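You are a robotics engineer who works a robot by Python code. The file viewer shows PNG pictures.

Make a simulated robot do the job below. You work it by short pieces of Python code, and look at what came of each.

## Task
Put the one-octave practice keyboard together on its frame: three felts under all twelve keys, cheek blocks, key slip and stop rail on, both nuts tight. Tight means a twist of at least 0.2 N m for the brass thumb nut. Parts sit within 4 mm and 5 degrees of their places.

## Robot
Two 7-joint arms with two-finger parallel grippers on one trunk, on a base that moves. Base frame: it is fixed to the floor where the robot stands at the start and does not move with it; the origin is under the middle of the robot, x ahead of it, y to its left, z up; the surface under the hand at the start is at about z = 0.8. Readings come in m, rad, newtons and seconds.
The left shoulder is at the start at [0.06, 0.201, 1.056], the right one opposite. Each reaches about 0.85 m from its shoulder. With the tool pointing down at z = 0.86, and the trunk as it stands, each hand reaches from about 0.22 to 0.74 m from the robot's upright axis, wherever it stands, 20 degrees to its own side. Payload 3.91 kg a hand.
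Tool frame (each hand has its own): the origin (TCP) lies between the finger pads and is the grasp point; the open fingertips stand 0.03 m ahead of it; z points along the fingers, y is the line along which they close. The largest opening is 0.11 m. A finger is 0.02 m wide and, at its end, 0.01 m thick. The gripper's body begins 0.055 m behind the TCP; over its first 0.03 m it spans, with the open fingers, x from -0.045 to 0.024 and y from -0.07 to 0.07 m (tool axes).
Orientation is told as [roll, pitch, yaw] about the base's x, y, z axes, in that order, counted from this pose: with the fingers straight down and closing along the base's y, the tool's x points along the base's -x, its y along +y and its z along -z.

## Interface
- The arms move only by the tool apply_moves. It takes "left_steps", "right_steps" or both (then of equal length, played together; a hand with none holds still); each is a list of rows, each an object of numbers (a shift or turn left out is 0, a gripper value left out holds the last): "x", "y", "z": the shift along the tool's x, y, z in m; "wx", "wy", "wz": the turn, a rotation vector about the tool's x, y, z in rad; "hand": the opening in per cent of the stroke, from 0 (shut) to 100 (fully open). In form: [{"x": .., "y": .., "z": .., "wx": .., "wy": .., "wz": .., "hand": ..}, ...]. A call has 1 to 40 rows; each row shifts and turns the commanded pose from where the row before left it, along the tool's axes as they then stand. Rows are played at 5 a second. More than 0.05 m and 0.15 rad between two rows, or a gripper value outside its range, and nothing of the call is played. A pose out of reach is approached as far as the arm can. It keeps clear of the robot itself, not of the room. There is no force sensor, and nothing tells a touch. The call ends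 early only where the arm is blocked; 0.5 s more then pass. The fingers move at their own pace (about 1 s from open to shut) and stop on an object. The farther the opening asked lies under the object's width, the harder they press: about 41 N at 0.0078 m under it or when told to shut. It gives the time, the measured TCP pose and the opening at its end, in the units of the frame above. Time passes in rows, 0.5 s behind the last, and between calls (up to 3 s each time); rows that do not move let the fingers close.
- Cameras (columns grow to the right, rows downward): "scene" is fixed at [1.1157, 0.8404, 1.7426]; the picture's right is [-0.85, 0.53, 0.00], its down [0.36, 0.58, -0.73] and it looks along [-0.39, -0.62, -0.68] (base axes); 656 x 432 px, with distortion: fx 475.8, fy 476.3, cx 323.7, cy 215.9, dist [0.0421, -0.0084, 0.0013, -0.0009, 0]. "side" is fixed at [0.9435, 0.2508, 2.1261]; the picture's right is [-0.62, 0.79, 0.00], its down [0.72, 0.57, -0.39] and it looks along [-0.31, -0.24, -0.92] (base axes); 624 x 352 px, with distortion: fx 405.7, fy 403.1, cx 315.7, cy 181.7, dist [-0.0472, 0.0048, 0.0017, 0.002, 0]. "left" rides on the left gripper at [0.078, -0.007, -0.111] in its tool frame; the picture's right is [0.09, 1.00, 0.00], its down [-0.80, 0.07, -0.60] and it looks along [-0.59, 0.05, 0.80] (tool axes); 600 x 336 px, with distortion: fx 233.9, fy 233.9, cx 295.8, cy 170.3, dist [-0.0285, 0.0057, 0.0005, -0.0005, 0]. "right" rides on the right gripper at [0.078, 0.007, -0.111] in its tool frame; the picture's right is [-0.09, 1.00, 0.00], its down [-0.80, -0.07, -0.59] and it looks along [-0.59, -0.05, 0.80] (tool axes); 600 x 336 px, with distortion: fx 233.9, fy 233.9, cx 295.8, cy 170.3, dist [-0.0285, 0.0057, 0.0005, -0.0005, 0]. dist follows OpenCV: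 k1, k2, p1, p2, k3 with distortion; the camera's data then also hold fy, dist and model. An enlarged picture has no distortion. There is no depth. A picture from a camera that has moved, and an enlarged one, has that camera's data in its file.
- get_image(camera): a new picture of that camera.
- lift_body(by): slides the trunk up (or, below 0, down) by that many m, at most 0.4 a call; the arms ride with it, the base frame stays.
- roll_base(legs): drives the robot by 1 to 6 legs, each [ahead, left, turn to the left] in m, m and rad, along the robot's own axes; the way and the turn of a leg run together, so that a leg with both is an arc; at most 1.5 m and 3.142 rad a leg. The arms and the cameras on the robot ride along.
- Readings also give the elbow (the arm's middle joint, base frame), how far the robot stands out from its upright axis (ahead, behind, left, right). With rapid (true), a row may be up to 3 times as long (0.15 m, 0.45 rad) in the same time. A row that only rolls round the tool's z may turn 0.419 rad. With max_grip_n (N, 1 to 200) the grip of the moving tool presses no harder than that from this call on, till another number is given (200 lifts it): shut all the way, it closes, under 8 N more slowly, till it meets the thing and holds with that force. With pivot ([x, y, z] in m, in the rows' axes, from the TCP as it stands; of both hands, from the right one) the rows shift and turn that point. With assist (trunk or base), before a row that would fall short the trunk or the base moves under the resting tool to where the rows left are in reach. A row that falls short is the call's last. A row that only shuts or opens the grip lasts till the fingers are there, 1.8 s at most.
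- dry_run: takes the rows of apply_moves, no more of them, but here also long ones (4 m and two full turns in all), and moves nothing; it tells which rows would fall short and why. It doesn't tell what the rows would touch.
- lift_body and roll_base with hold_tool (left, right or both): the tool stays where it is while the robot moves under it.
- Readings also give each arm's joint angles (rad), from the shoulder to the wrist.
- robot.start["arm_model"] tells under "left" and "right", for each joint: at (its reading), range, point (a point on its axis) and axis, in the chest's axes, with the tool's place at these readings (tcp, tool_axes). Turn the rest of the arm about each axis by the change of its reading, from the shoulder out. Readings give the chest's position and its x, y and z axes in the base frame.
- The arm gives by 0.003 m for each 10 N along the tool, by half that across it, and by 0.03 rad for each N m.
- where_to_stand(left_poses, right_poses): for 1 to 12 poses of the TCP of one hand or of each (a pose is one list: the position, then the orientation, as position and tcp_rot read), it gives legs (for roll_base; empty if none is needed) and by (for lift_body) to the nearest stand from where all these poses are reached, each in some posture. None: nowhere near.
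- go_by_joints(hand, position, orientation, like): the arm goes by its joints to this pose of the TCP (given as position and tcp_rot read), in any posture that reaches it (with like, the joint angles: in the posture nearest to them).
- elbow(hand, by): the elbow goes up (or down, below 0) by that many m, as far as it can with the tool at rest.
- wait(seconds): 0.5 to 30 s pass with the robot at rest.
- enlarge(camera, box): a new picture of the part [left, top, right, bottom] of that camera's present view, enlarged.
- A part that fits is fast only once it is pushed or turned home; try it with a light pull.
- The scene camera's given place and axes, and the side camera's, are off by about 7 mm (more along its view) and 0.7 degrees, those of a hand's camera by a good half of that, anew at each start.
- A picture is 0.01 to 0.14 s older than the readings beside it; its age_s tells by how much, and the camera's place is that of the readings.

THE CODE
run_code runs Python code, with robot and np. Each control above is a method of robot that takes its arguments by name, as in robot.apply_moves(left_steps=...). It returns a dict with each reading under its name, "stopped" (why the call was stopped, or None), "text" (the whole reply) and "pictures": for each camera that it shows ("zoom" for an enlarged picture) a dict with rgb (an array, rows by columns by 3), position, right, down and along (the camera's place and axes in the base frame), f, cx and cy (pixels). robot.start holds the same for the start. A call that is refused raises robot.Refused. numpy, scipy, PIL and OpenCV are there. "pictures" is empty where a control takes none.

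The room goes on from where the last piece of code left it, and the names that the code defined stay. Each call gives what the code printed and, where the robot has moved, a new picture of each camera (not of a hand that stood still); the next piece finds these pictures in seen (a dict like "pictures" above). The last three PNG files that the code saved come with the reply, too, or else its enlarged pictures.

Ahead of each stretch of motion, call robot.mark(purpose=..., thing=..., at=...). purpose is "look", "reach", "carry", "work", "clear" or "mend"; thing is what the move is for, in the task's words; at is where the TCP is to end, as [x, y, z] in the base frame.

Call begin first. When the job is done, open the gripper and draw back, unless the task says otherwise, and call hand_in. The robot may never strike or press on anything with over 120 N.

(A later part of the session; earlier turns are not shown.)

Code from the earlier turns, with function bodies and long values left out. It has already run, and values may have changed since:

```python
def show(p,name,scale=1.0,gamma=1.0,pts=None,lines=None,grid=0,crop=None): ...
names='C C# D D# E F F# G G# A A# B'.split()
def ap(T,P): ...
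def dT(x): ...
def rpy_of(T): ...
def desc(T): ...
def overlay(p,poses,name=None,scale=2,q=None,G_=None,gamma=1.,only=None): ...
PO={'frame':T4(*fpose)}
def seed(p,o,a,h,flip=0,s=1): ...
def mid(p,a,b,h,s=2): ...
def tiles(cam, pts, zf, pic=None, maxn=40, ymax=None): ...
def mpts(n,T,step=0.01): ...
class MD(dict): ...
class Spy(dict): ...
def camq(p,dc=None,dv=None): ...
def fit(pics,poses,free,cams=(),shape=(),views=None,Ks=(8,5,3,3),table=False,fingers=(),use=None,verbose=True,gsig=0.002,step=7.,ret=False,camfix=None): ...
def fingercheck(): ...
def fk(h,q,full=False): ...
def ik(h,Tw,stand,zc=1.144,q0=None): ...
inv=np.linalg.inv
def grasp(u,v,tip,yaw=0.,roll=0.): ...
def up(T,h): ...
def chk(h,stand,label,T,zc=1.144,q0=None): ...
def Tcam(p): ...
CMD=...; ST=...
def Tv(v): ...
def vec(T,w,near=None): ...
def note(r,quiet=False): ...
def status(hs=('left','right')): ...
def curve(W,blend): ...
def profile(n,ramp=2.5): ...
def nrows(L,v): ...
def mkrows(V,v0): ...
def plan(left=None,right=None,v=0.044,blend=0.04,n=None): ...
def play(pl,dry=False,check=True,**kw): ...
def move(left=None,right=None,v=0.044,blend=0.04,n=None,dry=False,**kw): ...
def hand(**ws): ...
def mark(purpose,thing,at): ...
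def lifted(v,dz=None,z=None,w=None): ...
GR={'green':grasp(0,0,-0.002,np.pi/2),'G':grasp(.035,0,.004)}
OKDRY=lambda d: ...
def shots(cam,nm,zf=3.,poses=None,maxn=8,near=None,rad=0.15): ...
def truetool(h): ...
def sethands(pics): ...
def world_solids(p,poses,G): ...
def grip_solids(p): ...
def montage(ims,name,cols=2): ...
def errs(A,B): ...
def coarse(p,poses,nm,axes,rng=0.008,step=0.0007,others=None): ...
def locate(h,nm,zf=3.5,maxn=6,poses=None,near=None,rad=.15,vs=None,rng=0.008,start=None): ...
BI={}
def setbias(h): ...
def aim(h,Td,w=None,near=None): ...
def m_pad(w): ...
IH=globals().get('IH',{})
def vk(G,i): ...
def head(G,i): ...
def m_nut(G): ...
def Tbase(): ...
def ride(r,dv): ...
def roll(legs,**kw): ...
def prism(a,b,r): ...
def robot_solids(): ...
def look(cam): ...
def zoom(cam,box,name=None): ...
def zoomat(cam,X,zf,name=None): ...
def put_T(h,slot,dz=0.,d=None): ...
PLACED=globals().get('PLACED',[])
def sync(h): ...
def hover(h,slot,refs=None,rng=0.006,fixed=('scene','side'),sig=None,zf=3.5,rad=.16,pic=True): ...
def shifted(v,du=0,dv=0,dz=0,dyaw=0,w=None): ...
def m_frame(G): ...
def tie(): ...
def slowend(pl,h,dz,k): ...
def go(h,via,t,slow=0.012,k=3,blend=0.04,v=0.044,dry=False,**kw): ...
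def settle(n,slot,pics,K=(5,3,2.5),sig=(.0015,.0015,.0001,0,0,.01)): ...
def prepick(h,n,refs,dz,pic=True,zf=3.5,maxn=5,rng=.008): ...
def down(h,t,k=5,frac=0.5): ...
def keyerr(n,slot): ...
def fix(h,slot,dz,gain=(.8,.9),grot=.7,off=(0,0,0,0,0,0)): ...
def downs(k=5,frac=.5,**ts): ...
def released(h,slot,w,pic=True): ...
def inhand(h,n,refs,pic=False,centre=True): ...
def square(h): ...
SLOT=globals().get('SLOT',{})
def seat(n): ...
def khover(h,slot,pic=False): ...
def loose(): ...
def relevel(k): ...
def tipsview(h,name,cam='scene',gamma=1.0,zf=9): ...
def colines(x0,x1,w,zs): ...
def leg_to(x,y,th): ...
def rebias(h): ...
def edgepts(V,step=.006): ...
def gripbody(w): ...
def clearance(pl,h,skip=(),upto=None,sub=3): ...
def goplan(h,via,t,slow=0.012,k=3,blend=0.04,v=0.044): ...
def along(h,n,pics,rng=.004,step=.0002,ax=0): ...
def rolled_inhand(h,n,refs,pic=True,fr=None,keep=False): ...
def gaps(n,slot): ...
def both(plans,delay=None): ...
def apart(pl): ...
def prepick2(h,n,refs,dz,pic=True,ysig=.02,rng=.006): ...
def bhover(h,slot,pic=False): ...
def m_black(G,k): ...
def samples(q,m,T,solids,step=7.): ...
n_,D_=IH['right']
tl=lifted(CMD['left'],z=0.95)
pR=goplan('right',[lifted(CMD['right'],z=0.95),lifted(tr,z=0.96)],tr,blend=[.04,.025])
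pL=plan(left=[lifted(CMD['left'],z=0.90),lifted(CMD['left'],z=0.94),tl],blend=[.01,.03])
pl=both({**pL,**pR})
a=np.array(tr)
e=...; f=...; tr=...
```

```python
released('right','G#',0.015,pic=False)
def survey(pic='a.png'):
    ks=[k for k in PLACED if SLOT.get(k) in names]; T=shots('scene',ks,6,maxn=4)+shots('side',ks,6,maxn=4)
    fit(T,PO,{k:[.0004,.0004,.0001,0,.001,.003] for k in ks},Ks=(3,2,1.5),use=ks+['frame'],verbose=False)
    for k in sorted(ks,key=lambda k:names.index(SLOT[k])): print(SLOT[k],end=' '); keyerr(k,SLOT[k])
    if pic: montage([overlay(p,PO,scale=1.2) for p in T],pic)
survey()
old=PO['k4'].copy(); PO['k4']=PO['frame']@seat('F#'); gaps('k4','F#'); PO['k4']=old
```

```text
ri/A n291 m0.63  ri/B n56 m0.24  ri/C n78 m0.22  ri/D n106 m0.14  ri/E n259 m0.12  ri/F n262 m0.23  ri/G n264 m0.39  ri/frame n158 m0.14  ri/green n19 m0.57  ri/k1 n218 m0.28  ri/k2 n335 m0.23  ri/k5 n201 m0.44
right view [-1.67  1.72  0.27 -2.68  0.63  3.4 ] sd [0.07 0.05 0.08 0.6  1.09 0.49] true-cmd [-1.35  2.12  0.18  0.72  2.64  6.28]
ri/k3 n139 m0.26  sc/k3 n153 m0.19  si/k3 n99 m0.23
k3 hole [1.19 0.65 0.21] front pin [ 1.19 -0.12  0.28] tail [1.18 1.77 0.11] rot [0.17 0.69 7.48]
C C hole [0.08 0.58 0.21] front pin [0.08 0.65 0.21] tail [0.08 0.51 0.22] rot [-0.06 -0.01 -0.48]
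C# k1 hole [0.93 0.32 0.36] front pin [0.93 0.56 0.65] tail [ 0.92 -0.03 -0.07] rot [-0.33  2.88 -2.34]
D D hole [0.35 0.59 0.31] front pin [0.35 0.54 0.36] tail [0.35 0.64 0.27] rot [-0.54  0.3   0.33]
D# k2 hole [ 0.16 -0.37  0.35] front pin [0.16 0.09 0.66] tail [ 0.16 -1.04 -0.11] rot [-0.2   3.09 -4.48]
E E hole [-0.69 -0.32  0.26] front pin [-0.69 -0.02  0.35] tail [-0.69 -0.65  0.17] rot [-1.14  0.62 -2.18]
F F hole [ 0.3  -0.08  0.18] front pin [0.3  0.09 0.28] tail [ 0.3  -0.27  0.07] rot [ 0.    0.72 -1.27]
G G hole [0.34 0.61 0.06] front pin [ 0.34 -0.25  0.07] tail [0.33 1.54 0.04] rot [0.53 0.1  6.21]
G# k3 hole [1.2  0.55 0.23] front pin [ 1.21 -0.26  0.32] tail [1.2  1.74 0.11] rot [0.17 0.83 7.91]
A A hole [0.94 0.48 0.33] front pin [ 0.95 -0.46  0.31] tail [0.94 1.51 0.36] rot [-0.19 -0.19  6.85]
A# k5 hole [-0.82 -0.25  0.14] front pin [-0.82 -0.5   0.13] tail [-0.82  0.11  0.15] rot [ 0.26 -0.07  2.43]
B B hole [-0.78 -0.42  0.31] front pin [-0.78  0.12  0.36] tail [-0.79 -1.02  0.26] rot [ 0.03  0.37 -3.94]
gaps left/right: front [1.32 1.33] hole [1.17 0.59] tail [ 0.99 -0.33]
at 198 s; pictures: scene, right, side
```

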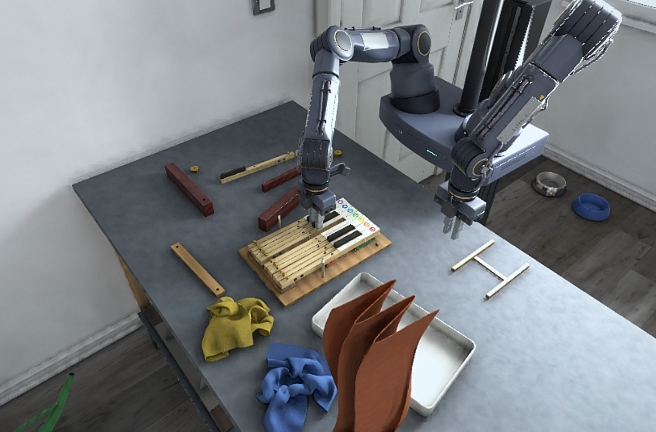

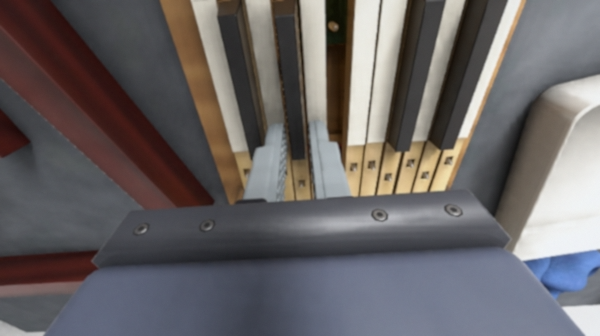

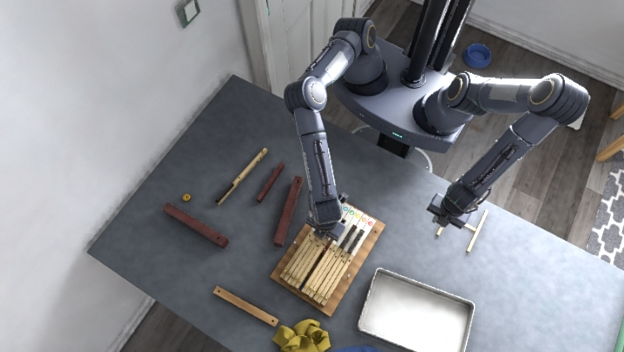

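```python
GR['k4']=grasp(-.045,0,.0205,yaw=np.pi)
B0=BI['right'].copy(); BI['right']=np.array([0.5,0.8,0.2,0,2,3])*1e-3
t=aim('right',up(PO['k4']@GR['k4'],0.022),w=0.026); print(t)
pl=goplan('right',[lifted(CMD['right'],z=0.90),lifted(CMD['right'],z=0.935),lifted(t,z=0.925)],t,blend=[.01,.025,.04],slow=.008,k=2)
B1=BI['right'].copy(); BI['right']=B0; clearance(pl,'right'); BI['right']=B1
mark('reach','black key F sharp',aim('right',PO['k4']@GR['k4']))
play(pl); status(('right',))
T=prepick2('right','k4',['cheek2','slip','nut2'],0.022,ysig=.01)
```

```text
[ 0.6944 -0.3207  0.8719  0.     -0.002   0.0146  0.026 ]
15 rows; gaps: hand-A 1.1 @0.0; hand-G 1.4 @0.0; hand-k3 2.0 @0.0; hand-k5 3.2 @0.0; hand-k4 11.1 @15.0; hand-F 15.8 @0.0; hand-B 16.4 @0.0; hand-frame 18.2 @0.0; hand-red 21.5 @0.0; hand-E 22.8 @0.0
right at [ 0.6955 -0.3192  0.8752 -0.001   0.      0.022   0.0259] minus cmd (mm,mrad) [ 1.1  1.5  3.3 -1.   2.   7.4] q [0.447, 1.152, 0.408, 1.005, -0.829, 1.072, 0.201] elbow [0.4242, -0.3783, 1.2295]
t 202.1 chest [0.0615, -0.0329, 1.1464] base [0.059, -0.0334, 0.081]
sc/k4 n258 m0.22  si/k4 n205 m0.21
part moved [ 0.23 -0.03  0.    0.    0.    0.25] tool vs wanted [-0.09  1.59 -1.18 -1.68 -0.31 -0.26] true-cmd [0.3 2.4 1.4 1.7 1.7 3.5]
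at 202 s; pictures: scene, right, side, a.png
```

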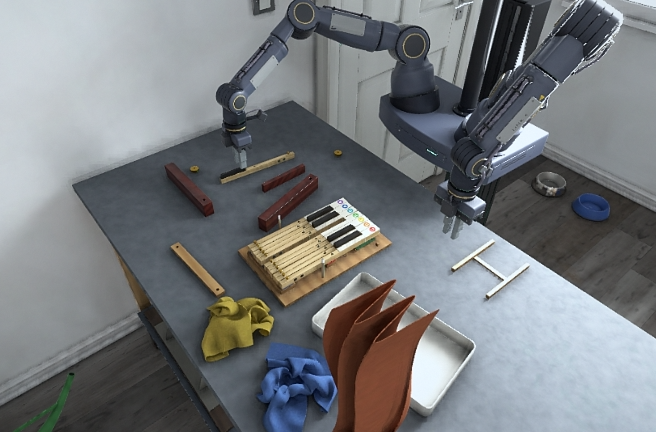

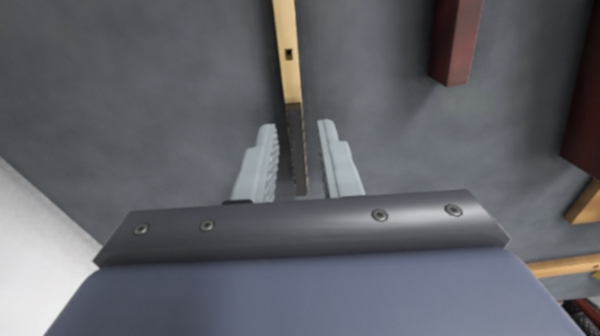

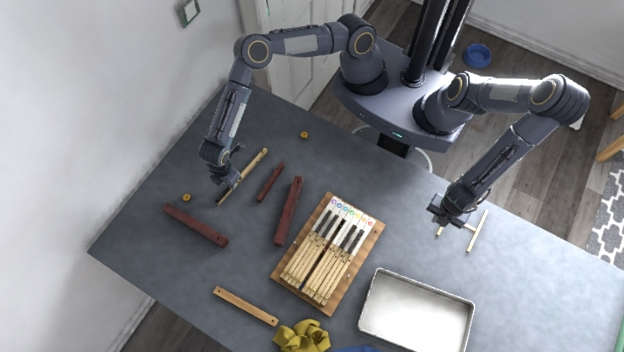

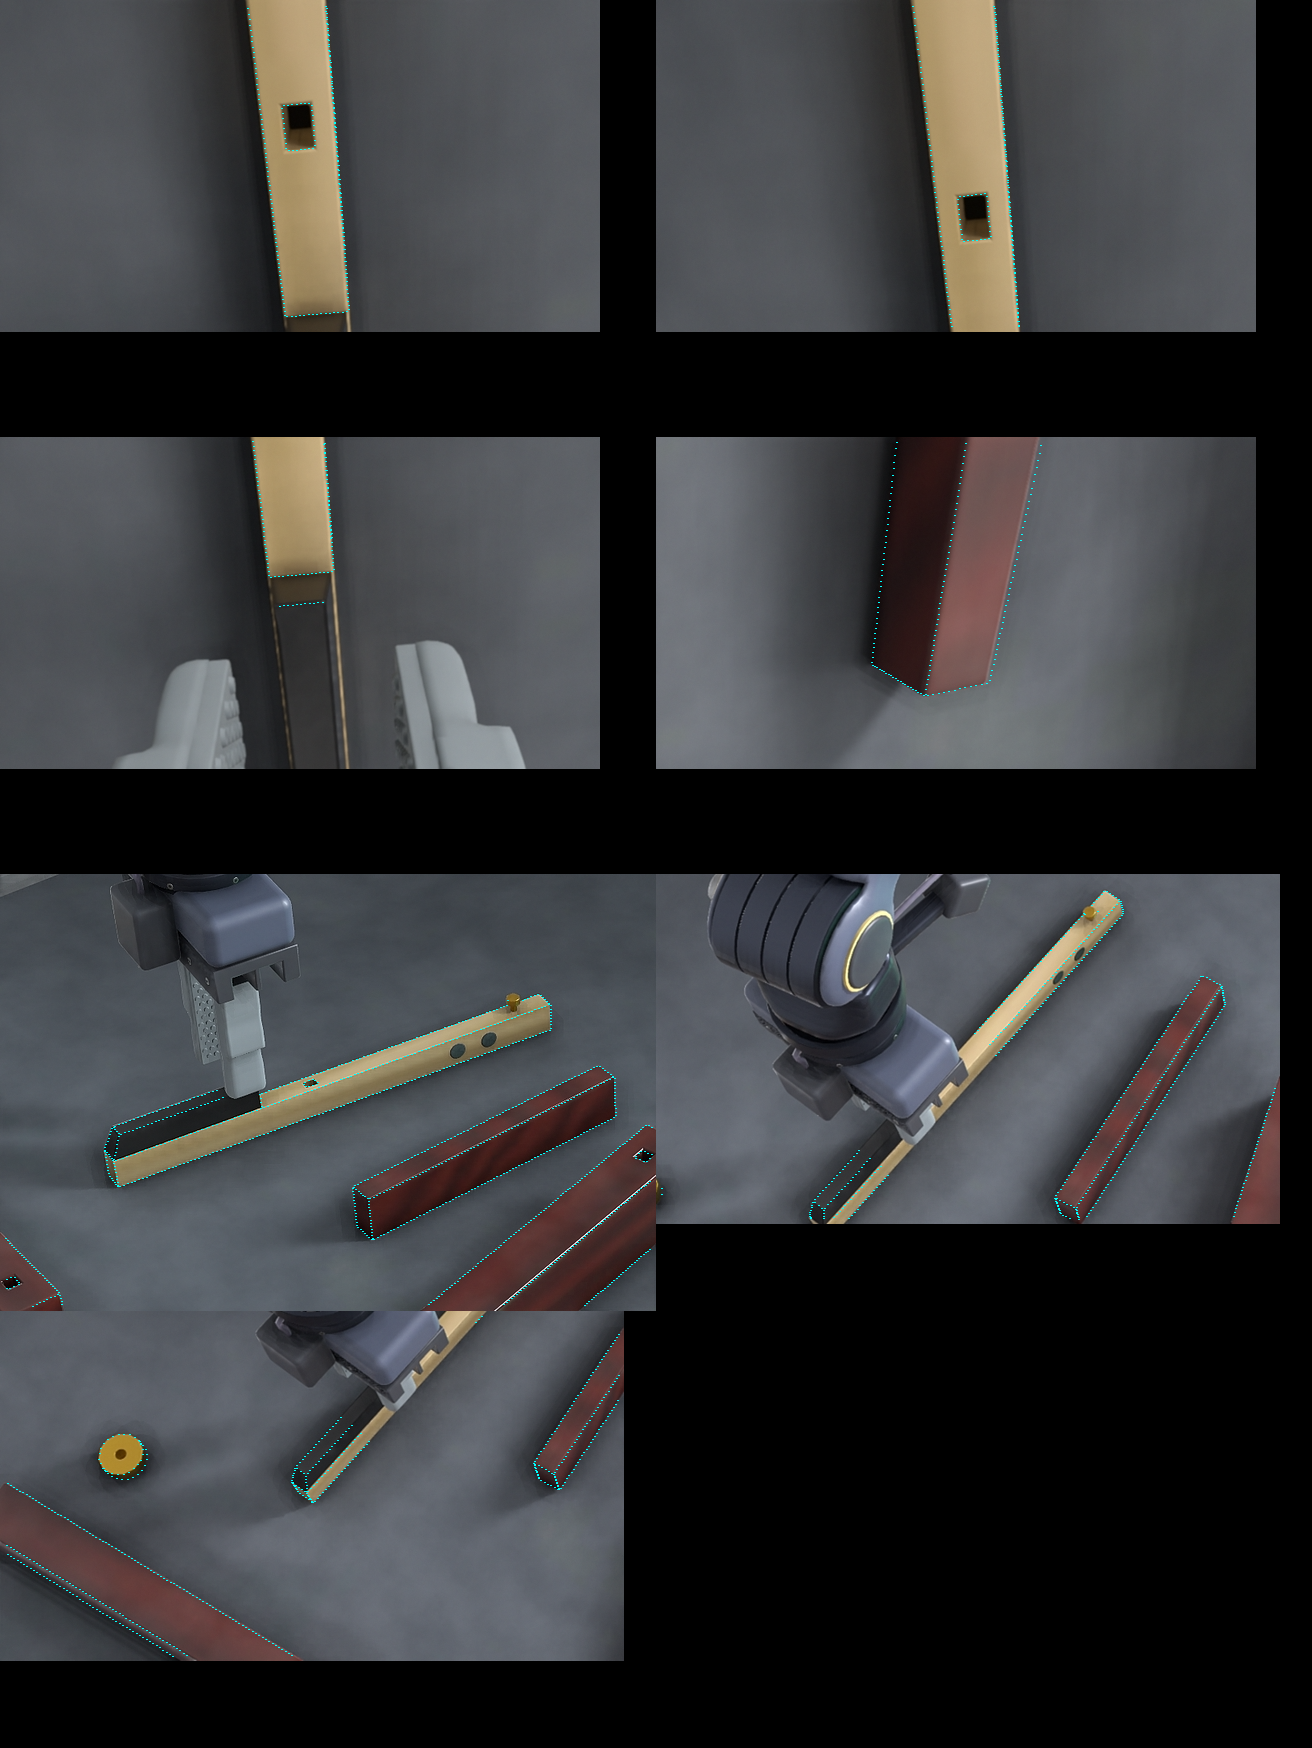

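```python
t=aim('right',up(PO['k4']@GR['k4'],0.0)); t[1]+=0.0005; down('right',t,k=4)
T=prepick2('right','k4',['slip'],0.,pic=False,ysig=.003,rng=.003)
e=errs(truetool('right'),PO['k4']@GR['k4']); assert abs(e[1])<3 and -2<e[2]<1.0 and abs(e[0])<2.5
hand(right=0.0); status(('right',))
rolled_inhand('right','k4',['slip'],keep=True,fr=[.001,.001,.0003,.003,.003,.02]); square('right')
BI['right']=np.array([-2.0,2.4,0.0,0,-2,3])*1e-3
TILT=np.array([0,0.0003,0,0,-0.03,0.0025])
t=aim('right',put_T('right','F#',0.034,TILT),near=3.2); print(t)
pl=goplan('right',[lifted(CMD['right'],z=0.95),lifted(t,z=0.96)],t,blend=[.04,.025])
clearance(pl,'right'); d=play(pl,dry=True)
q=chk('right',(0.0615,-0.0329,0.081),'F#',Tv(t),q0=np.array(ST['right_joint angles'])-[0,0,0,0,0,0,2.6])
```

```text
sc/k4 n242 m0.22  si/k4 n294 m0.17
part moved [-0.01 -0.01  0.01  0.    0.    0.15] tool vs wanted [0.47 1.31 1.07 0.51 1.36 0.78] true-cmd [-0.1  3.2  0.3  1.2  3.1  2.9]
Traceback (most recent call last):
  File "code136", line 3, in <module>
    e=errs(truetool('right'),PO['k4']@GR['k4']); assert abs(e[1])<3 and -2<e[2]<1.0 and abs(e[0])<2.5
                                                        ^^^^^^^^^^^^^^^^^^^^^^^^^^^^^^^^^^^^^^^^^^^^^
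AssertionError
at 203 s; pictures: scene, right, side, 1844_zoom.png, 1845_zoom.png, 1846_zoom.png
```

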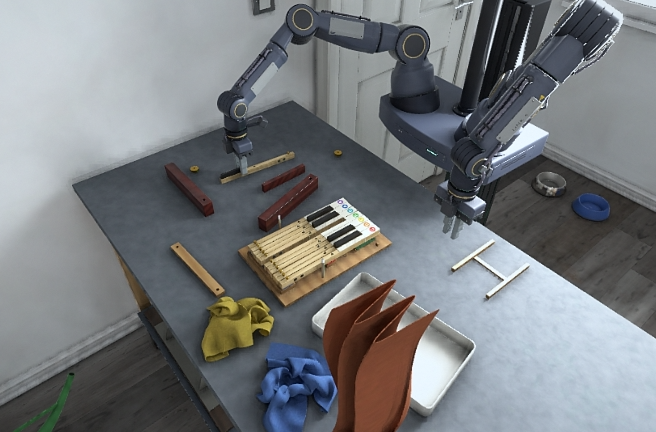

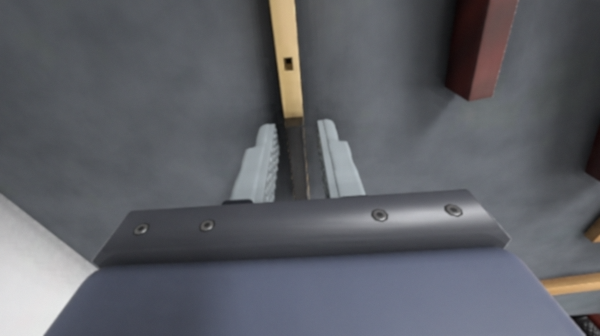

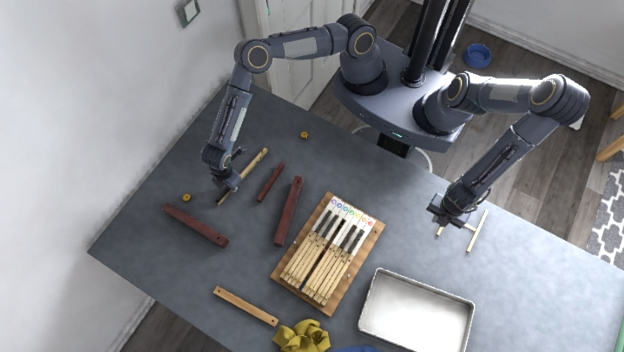

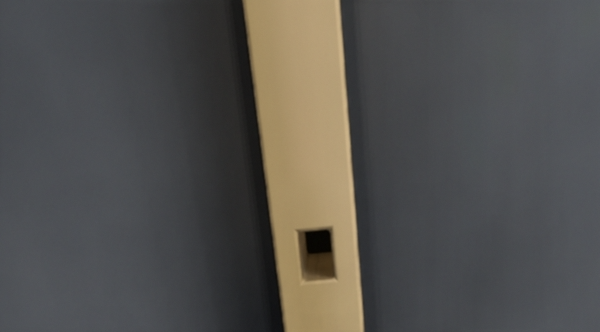

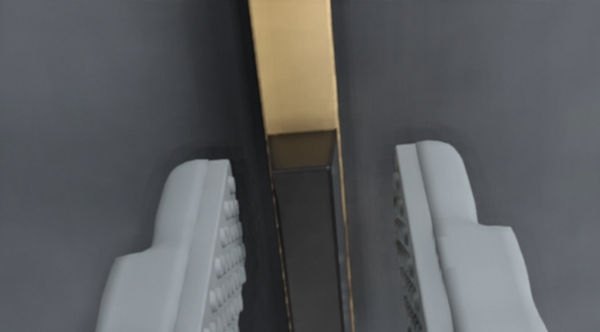

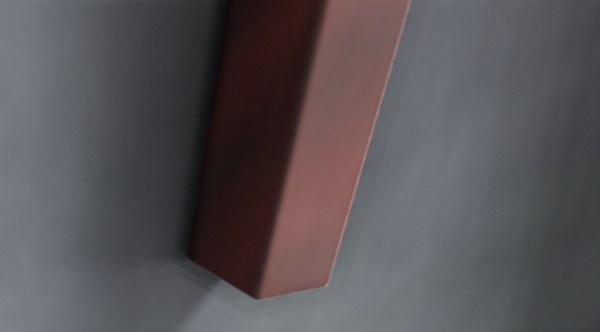

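```python
hand(right=0.0); status(('right',))
rolled_inhand('right','k4',['slip'],keep=True,fr=[.001,.001,.0003,.003,.003,.02]); square('right')
BI['right']=np.array([-2.0,2.4,0.0,0,-2,3])*1e-3
TILT=np.array([0,0.0003,0,0,-0.03,0.0025])
t=aim('right',put_T('right','F#',0.034,TILT),near=3.2); print(t)
pl=goplan('right',[lifted(CMD['right'],z=0.95),lifted(t,z=0.96)],t,blend=[.04,.025])
clearance(pl,'right'); d=play(pl,dry=True)
q=chk('right',(0.0615,-0.0329,0.081),'F#',Tv(t),q0=np.array(ST['right_joint angles'])-[0,0,0,0,0,0,2.6])
```

```text
right at [ 0.6947 -0.3185  0.848  -0.001   0.001   0.022   0.0099] minus cmd (mm,mrad) [ 0.4  3.3 -0.7  0.7  2.7  7.6] q [0.452, 1.199, 0.391, 0.986, -0.836, 1.038, 0.197] elbow [0.4324, -0.3788, 1.216]
t 204.3 chest [0.0615, -0.0329, 1.1464] base [0.059, -0.0334, 0.081]
along 1.734723475976807e-18
ri/k4 n343 m0.42  ri/slip n90 m1.56  sc/k4 n247 m0.22  sc/slip n167 m0.18  si/k4 n210 m0.25  si/slip n218 m0.28
right k4 grip 0.0099 tool vs planned grasp [0.25 0.02 1.66 2.32 4.97 6.75] true-cmd [-0.6  3.4 -0.   2.1  5.1  3.3] part [ 0.6491 -0.3193  0.7998 -0.0028  0.0015 -3.1172]
[ 0.6319  0.0724  0.9108 -0.0002  0.037   3.2295  0.    ]
32 rows; gaps: part-table -1.3 @0.0; part-F 11.0 @32.0; part-frame 11.1 @32.0; part-G 11.1 @32.0; part-E 14.5 @32.0; part-k3 14.8 @32.0; hand-table 19.2 @0.0; hand-k3 19.4 @32.0; part-A 21.5 @29.7; hand-k2 23.3 @32.0; part-k2 27.4 @32.0; hand-frame 29.4 @32.0
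32 rows; every row is in reach
right F#           err 0.000 dist 0.580 yaw -175 q [-0.24  1.35  0.43  0.98 -0.86  1.13 -2.3 ] elbow [ 0.45 -0.16  1.24]
at 204 s; pictures: scene, right, side, c.png
```

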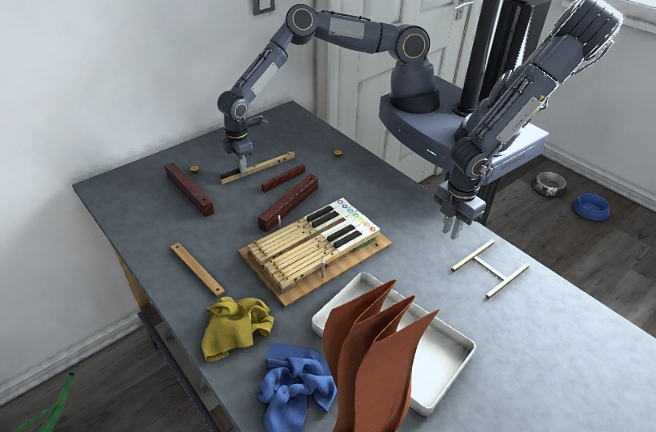

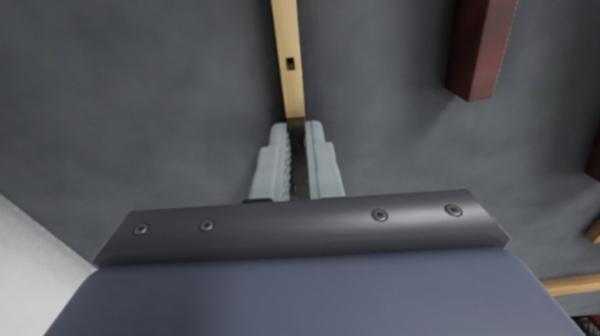

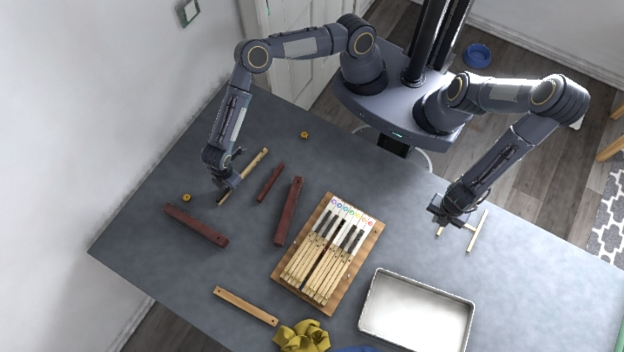

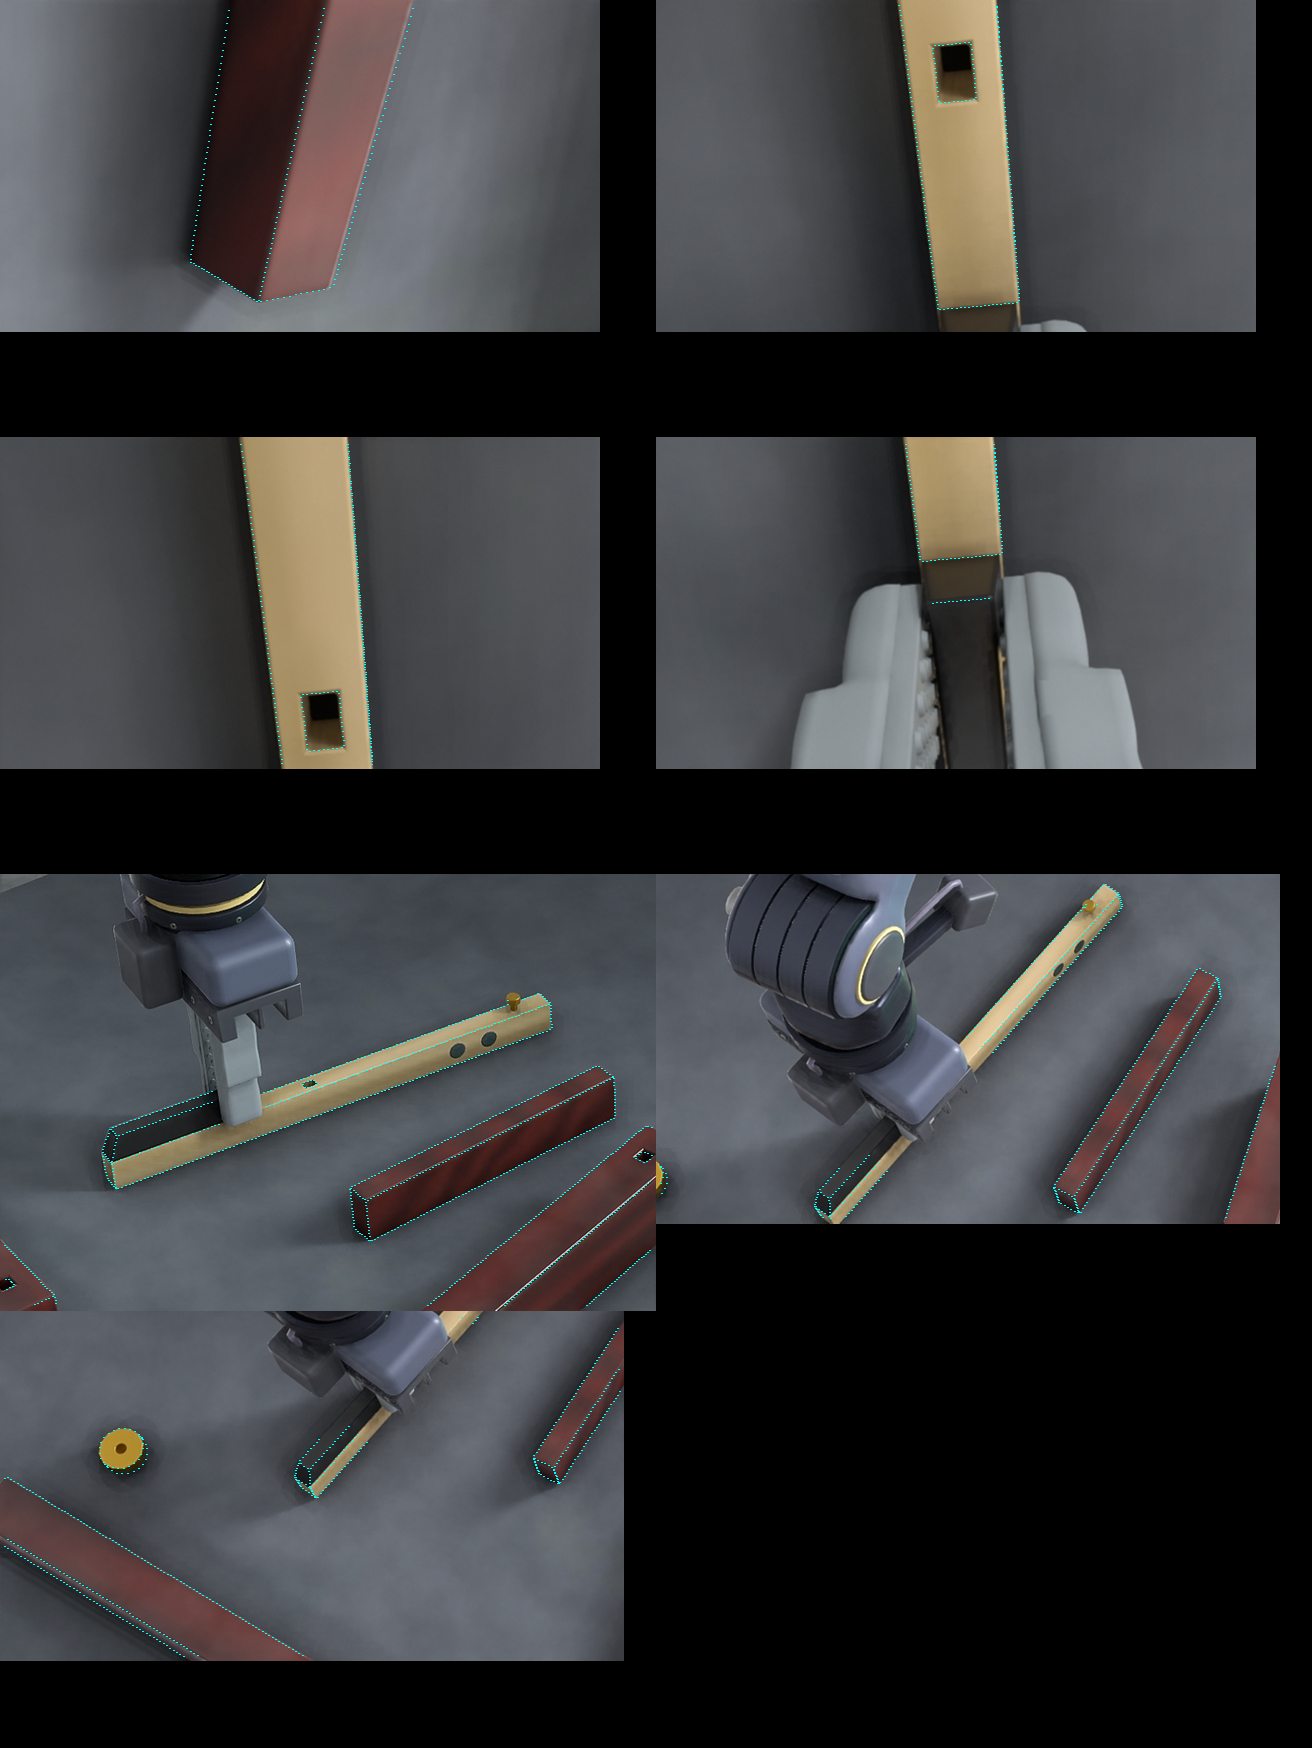

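```python
n_,D_=IH['right']; IH['right']=(n_,inv(inv(D_)@dT(np.array([0,0,0,0,-0.002,-0.004]))))
t=aim('right',put_T('right','F#',0.033,TILT),near=3.2)
pl=goplan('right',[lifted(CMD['right'],z=0.95),lifted(t,z=0.96)],t,blend=[.04,.025],v=.046)
mark('carry','black key F sharp',aim('right',put_T('right','F#',0)))
play(pl); status(('right',))
e,f,g=bhover('right','F#',pic=True)
```

```text
right at [0.6289 0.0763 0.9119 0.001  0.031  3.2412 0.0099] minus cmd (mm,mrad) [-3.   3.9  2.1  1.  -4.   7.7] q [-0.11, 1.442, 0.782, 0.976, -1.211, 1.292, -2.208] elbow [0.4668, -0.1823, 1.1993]
t 211.2 chest [0.0611, -0.032, 1.1435] base [0.059, -0.0334, 0.081]
from grip   [ -0.48   2.26  34.33   0.82 -28.23   6.86]
fixed cams  [ -0.98   2.7   33.32   0.77 -28.19   7.37]
ri/A n482 m0.58  ri/B n131 m0.21  ri/C n214 m0.13  ri/D n393 m0.33  ri/E n493 m0.43  ri/F n274 m0.23  ri/G n628 m0.52  ri/frame n458 m0.24  ri/k1 n389 m0.29  ri/k2 n683 m0.34  ri/k3 n840 m0.57  ri/k4 n686 m0.39  ri/k5 n381 m0.59  ri/red n11 m0.56  sc/A n145 m0.30  sc/B n141 m0.16  sc/C n186 m0.24  sc/D n153 m0.18  sc/E n190 m0.24  sc/F n233 m0.27  sc/G n71 m0.36  sc/blue n32 m0.23  sc/frame n208 m0.25  sc/green n9 m0.72  sc/k1 n189 m0.44  sc/k2 n231 m0.37  sc/k3 n65 m0.50  sc/k4 n249 m0.50  sc/k5 n173 m0.34  sc/red n20 m0.94  si/A n82 m0.34  si/B n83 m0.33  si/C n175 m0.38  si/D n187 m0.20  si/E n160 m0.39  si/F n67 m0.32  si/G n51 m0.23  si/blue n35 m0.71  si/frame n215 m0.38  si/k1 n188 m0.24  si/k2 n197 m0.17  si/k3 n82 m0.22  si/k4 n110 m0.42  si/k5 n92 m0.36  si/red n17 m0.16
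width seen 12.16
joint       [ -0.96   2.4   33.36   0.02 -25.25   7.93] sd [0.05 0.02 0.09 0.88 1.28 0.56]
slip in grip [-0.49  0.11 -0.96 -0.29  2.51  1.14]
true-cmd [-2.6  4.1  1.4 -0.3 -4.2  7.3] tool in part [-0.0444 -0.      0.0497 -3.1413 -0.0055 -0.0039]
k4 hole [-0.96  2.4  33.36] front pin [-0.93  1.59 30.78] tail [-1.02  3.59 37.14] rot [  0.02 -25.25   7.93]
gaps left/right: front [0.07 2.59] hole [-1.17  2.86] tail [-2.7   3.19]
at 211 s; pictures: scene, right, side, a.png, b.png
```

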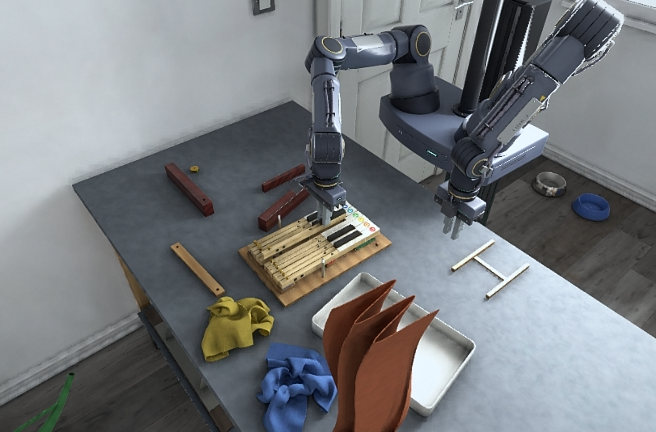

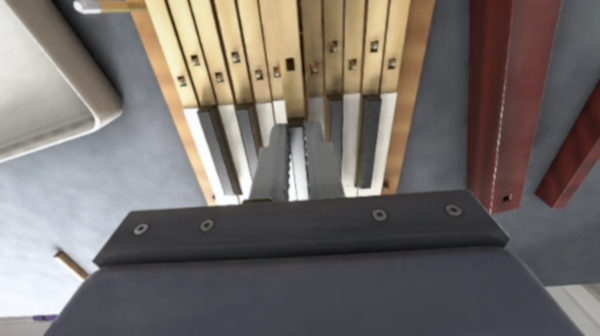

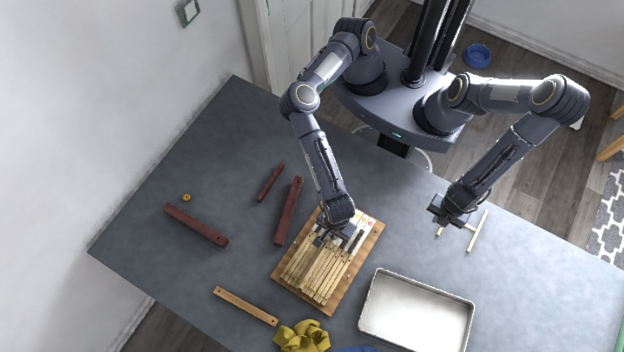

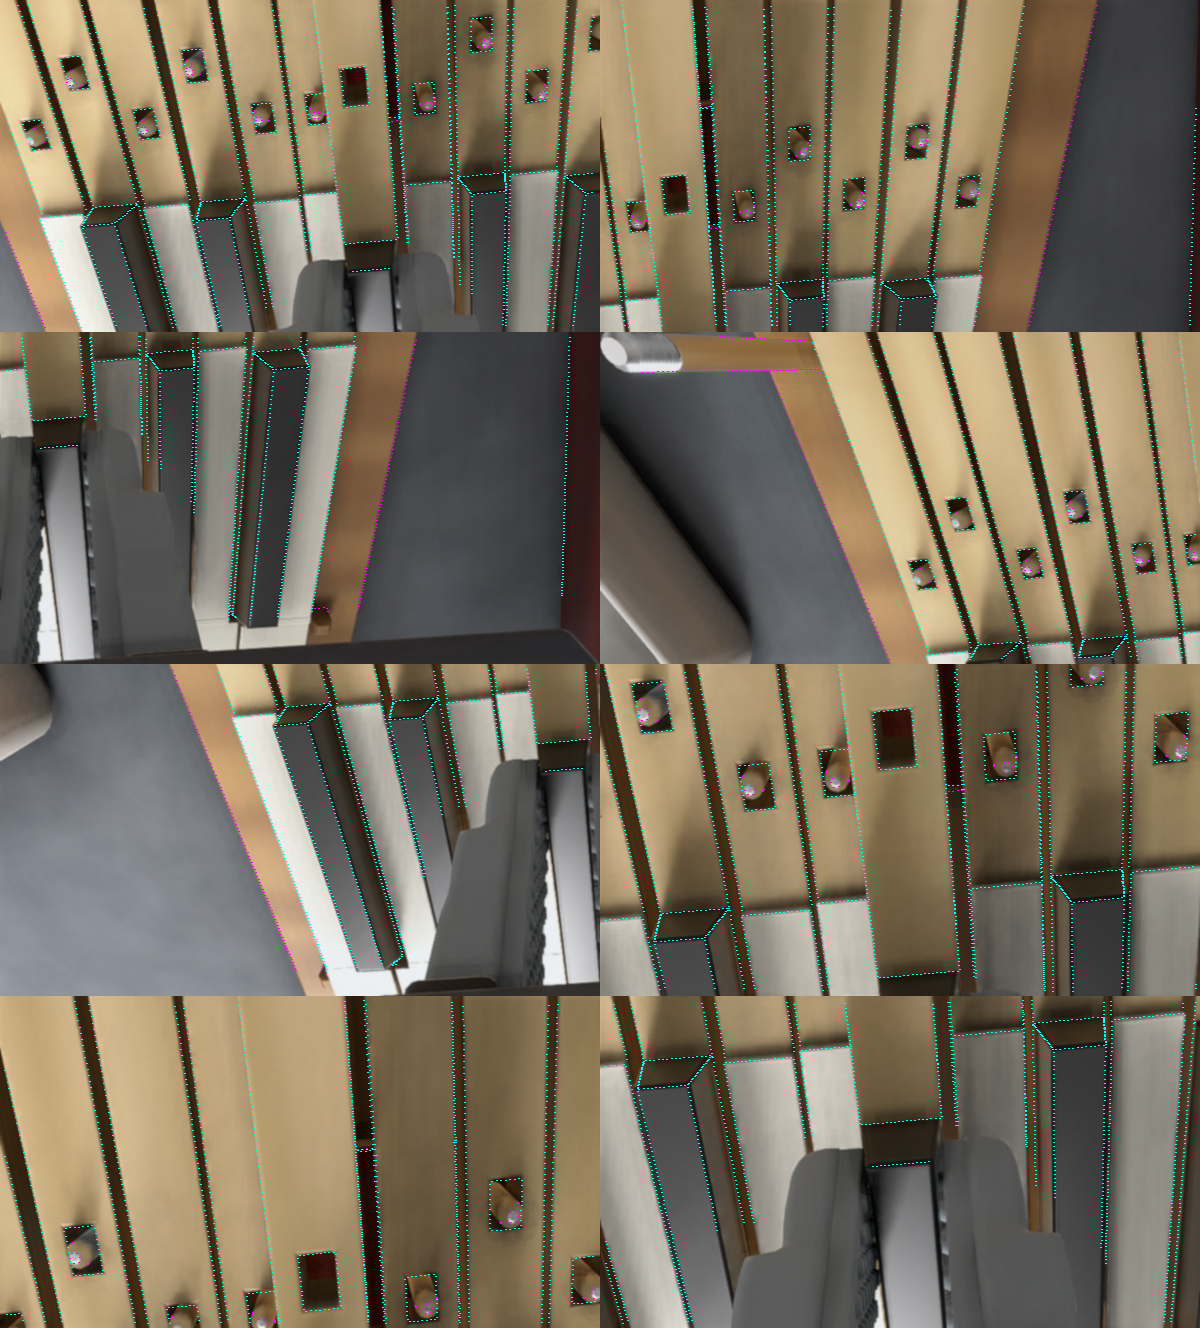

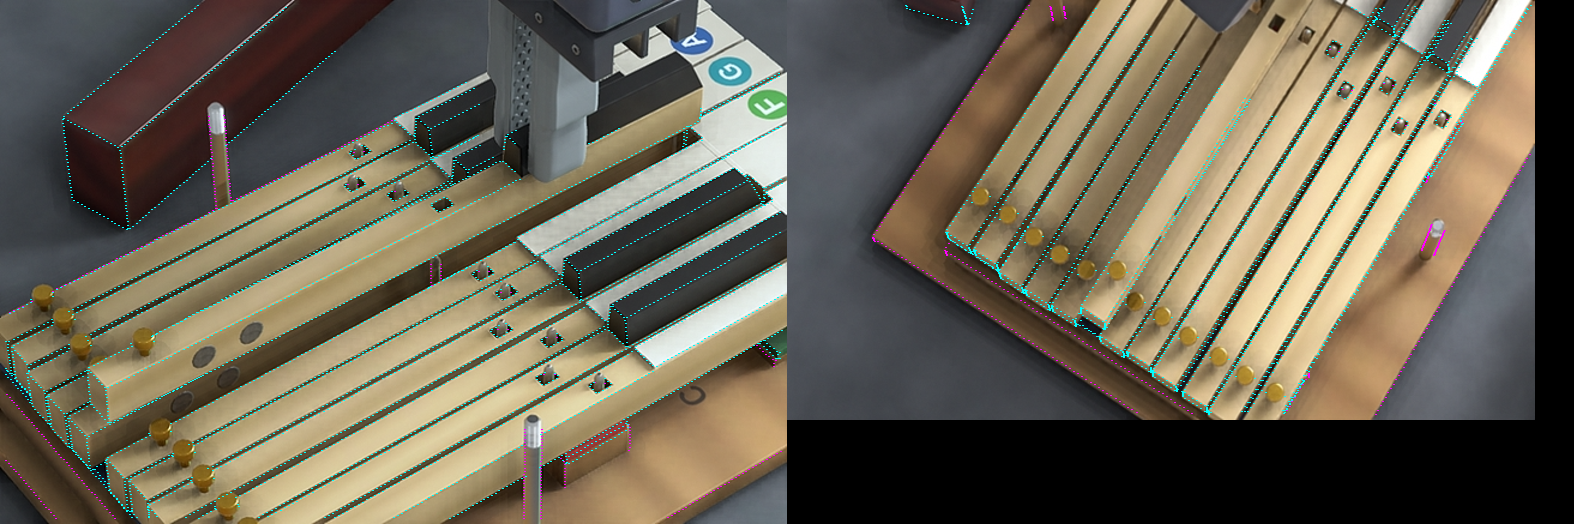

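```python
tr=shifted(CMD['right'],du=0.0008,dv=-0.0012,dz=-0.0092,dyaw=-0.0035); down('right',tr,k=3,frac=.5)
e,f,g=bhover('right','F#')
```

```text
from grip   [  1.25  -0.02  22.41   0.31 -26.67   7.75]
fixed cams  [  1.28   0.    22.27   0.3  -28.44   7.15]
ri/A n460 m0.67  ri/B n117 m0.30  ri/C n192 m0.15  ri/D n413 m0.36  ri/E n504 m0.53  ri/F n324 m0.28  ri/G n587 m0.60  ri/frame n423 m0.27  ri/k1 n480 m0.36  ri/k2 n720 m0.30  ri/k3 n778 m0.91  ri/k4 n611 m0.32  ri/k5 n399 m0.80  sc/A n150 m0.31  sc/B n144 m0.13  sc/C n199 m0.22  sc/D n160 m0.12  sc/E n192 m0.21  sc/F n215 m0.25  sc/G n29 m0.71  sc/blue n36 m0.41  sc/frame n230 m0.24  sc/green n5 m0.19  sc/k1 n197 m0.39  sc/k2 n242 m0.38  sc/k3 n99 m0.09  sc/k4 n248 m0.48  sc/k5 n165 m0.50  sc/red n17 m0.86  si/A n80 m0.25  si/B n88 m0.21  si/C n171 m0.51  si/D n178 m0.13  si/E n173 m0.32  si/F n79 m0.31  si/G n48 m0.61  si/blue n32 m0.66  si/frame n213 m0.37  si/k1 n186 m0.48  si/k2 n192 m0.25  si/k3 n78 m0.26  si/k4 n107 m0.14  si/k5 n77 m0.60  si/red n18 m0.26
width seen 12.20
joint       [  1.27   0.03  22.62  -0.48 -24.4    6.09] sd [0.04 0.02 0.09 0.88 1.25 0.55]
slip in grip [ 0.05  0.    0.13 -0.09  2.61 -1.74]
true-cmd [-1.1  3.1 -0.3  0.4 -2.5 10.7] tool in part [-0.0446 -0.0001  0.0494 -3.1415 -0.0081 -0.0021]
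k4 hole [ 1.27  0.03 22.62] front pin [ 1.31 -0.59 20.13] tail [ 1.23  0.94 26.28] rot [ -0.48 -24.4    6.09]
gaps left/right: front [2.35 0.09] hole [1.26 0.18] tail [-0.1   0.29]
at 212 s; pictures: scene, right, side, 1887_zoom.png, 1889_zoom.png, 1891_zoom.png
```

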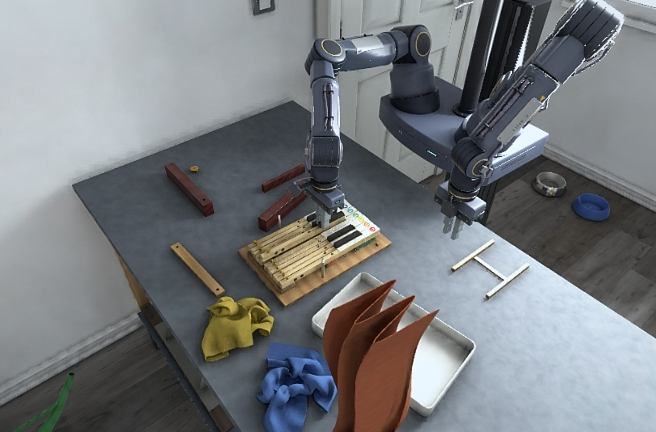

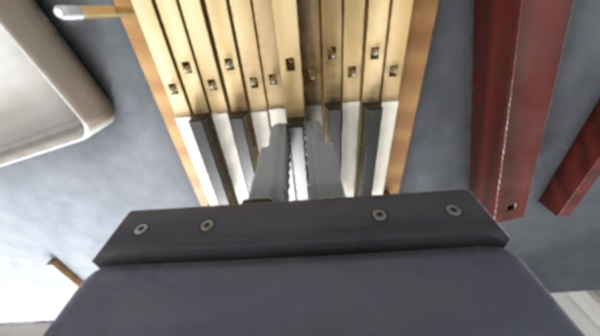

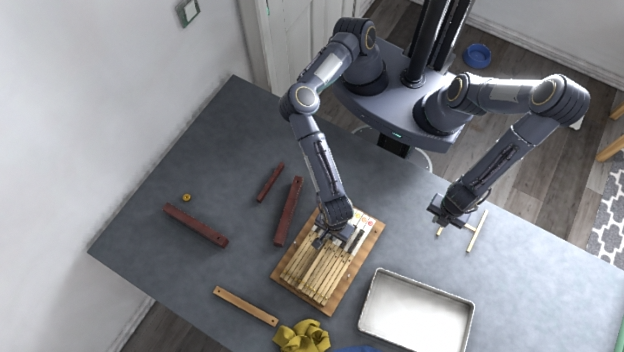

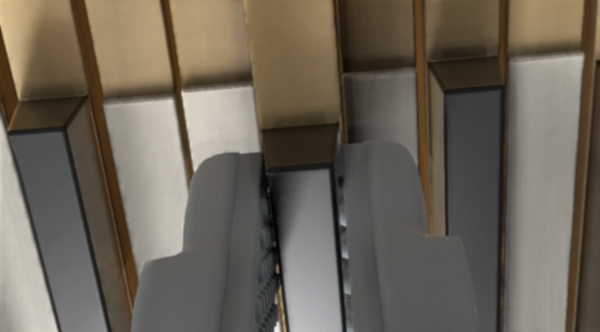

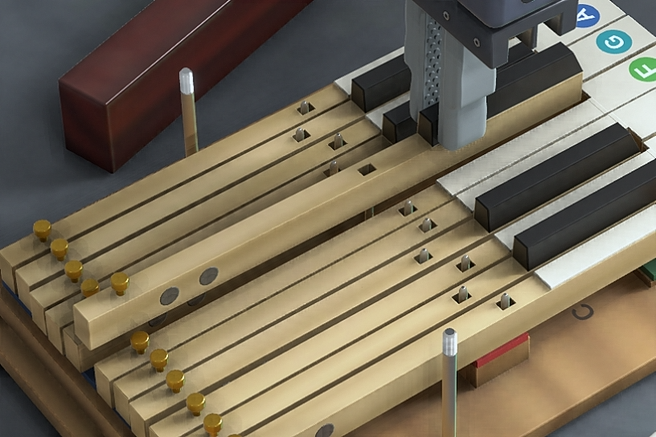

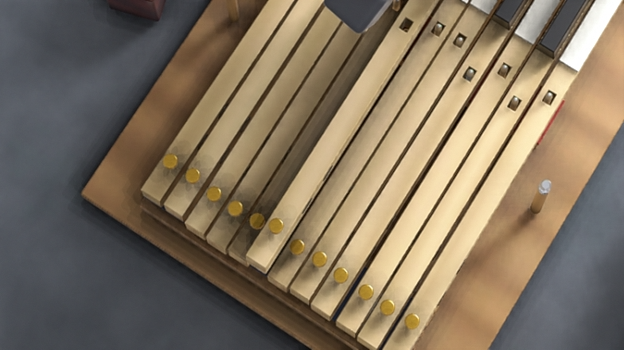

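```python
a=shifted(CMD['right'],du=-0.0005,dv=0.0005,dz=0.0,dyaw=-0.003); b=lifted(a,-0.0045)
pl={'right':np.array([a,a,lifted(a,-0.002),b])}; play(pl)
e,f,g=bhover('right','F#')
p=zoomat('scene',ap(PO['k4'],[-.09,0,.01]),9); show(camq(p),'a.png',1.6)
```

```text
from grip   [  1.48   0.36  18.87   5.15 -26.66  -2.19]
fixed cams  [  1.32   0.33  18.94   5.12 -29.92  -1.62]
ri/A n551 m0.62  ri/B n156 m0.26  ri/C n127 m0.20  ri/D n309 m0.48  ri/E n457 m0.62  ri/F n255 m0.22  ri/G n489 m0.29  ri/frame n398 m0.28  ri/k1 n309 m0.18  ri/k2 n603 m0.27  ri/k3 n567 m1.04  ri/k4 n661 m0.27  ri/k5 n465 m0.61  sc/A n150 m0.36  sc/B n145 m0.11  sc/C n206 m0.28  sc/D n167 m0.18  sc/E n192 m0.25  sc/F n214 m0.19  sc/G n25 m0.35  sc/blue n36 m0.42  sc/frame n236 m0.28  sc/green n5 m0.12  sc/k1 n201 m0.39  sc/k2 n245 m0.38  sc/k3 n102 m0.15  sc/k4 n221 m0.44  sc/k5 n164 m0.55  sc/red n22 m0.82  si/A n80 m0.25  si/B n93 m0.27  si/C n174 m0.39  si/D n181 m0.23  si/E n171 m0.34  si/F n87 m0.25  si/G n47 m0.62  si/blue n34 m0.73  si/frame n213 m0.35  si/k1 n184 m0.26  si/k2 n192 m0.16  si/k3 n79 m0.22  si/k4 n109 m0.15  si/k5 n77 m1.06  si/red n17 m0.20
width seen 12.15
joint       [  1.57   0.33  19.26   4.21 -28.75  -1.39] sd [0.04 0.02 0.09 0.87 1.27 0.53]
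slip in grip [ 0.13 -0.06  0.39 -0.63 -2.55  0.71]
true-cmd [-0.6  3.2  0.3 -4.9 -0.7  5.4] tool in part [-0.0446 -0.      0.0492 -3.141  -0.0055 -0.0029]
k4 hole [ 1.57  0.33 19.26] front pin [ 1.62  0.47 16.33] tail [ 1.51  0.11 23.57] rot [  4.21 -28.75  -1.39]
gaps left/right: front [1.01 0.05] hole [0.92 0.02] tail [ 0.8  -0.02]
at 213 s; pictures: scene, right, side, a.png
```

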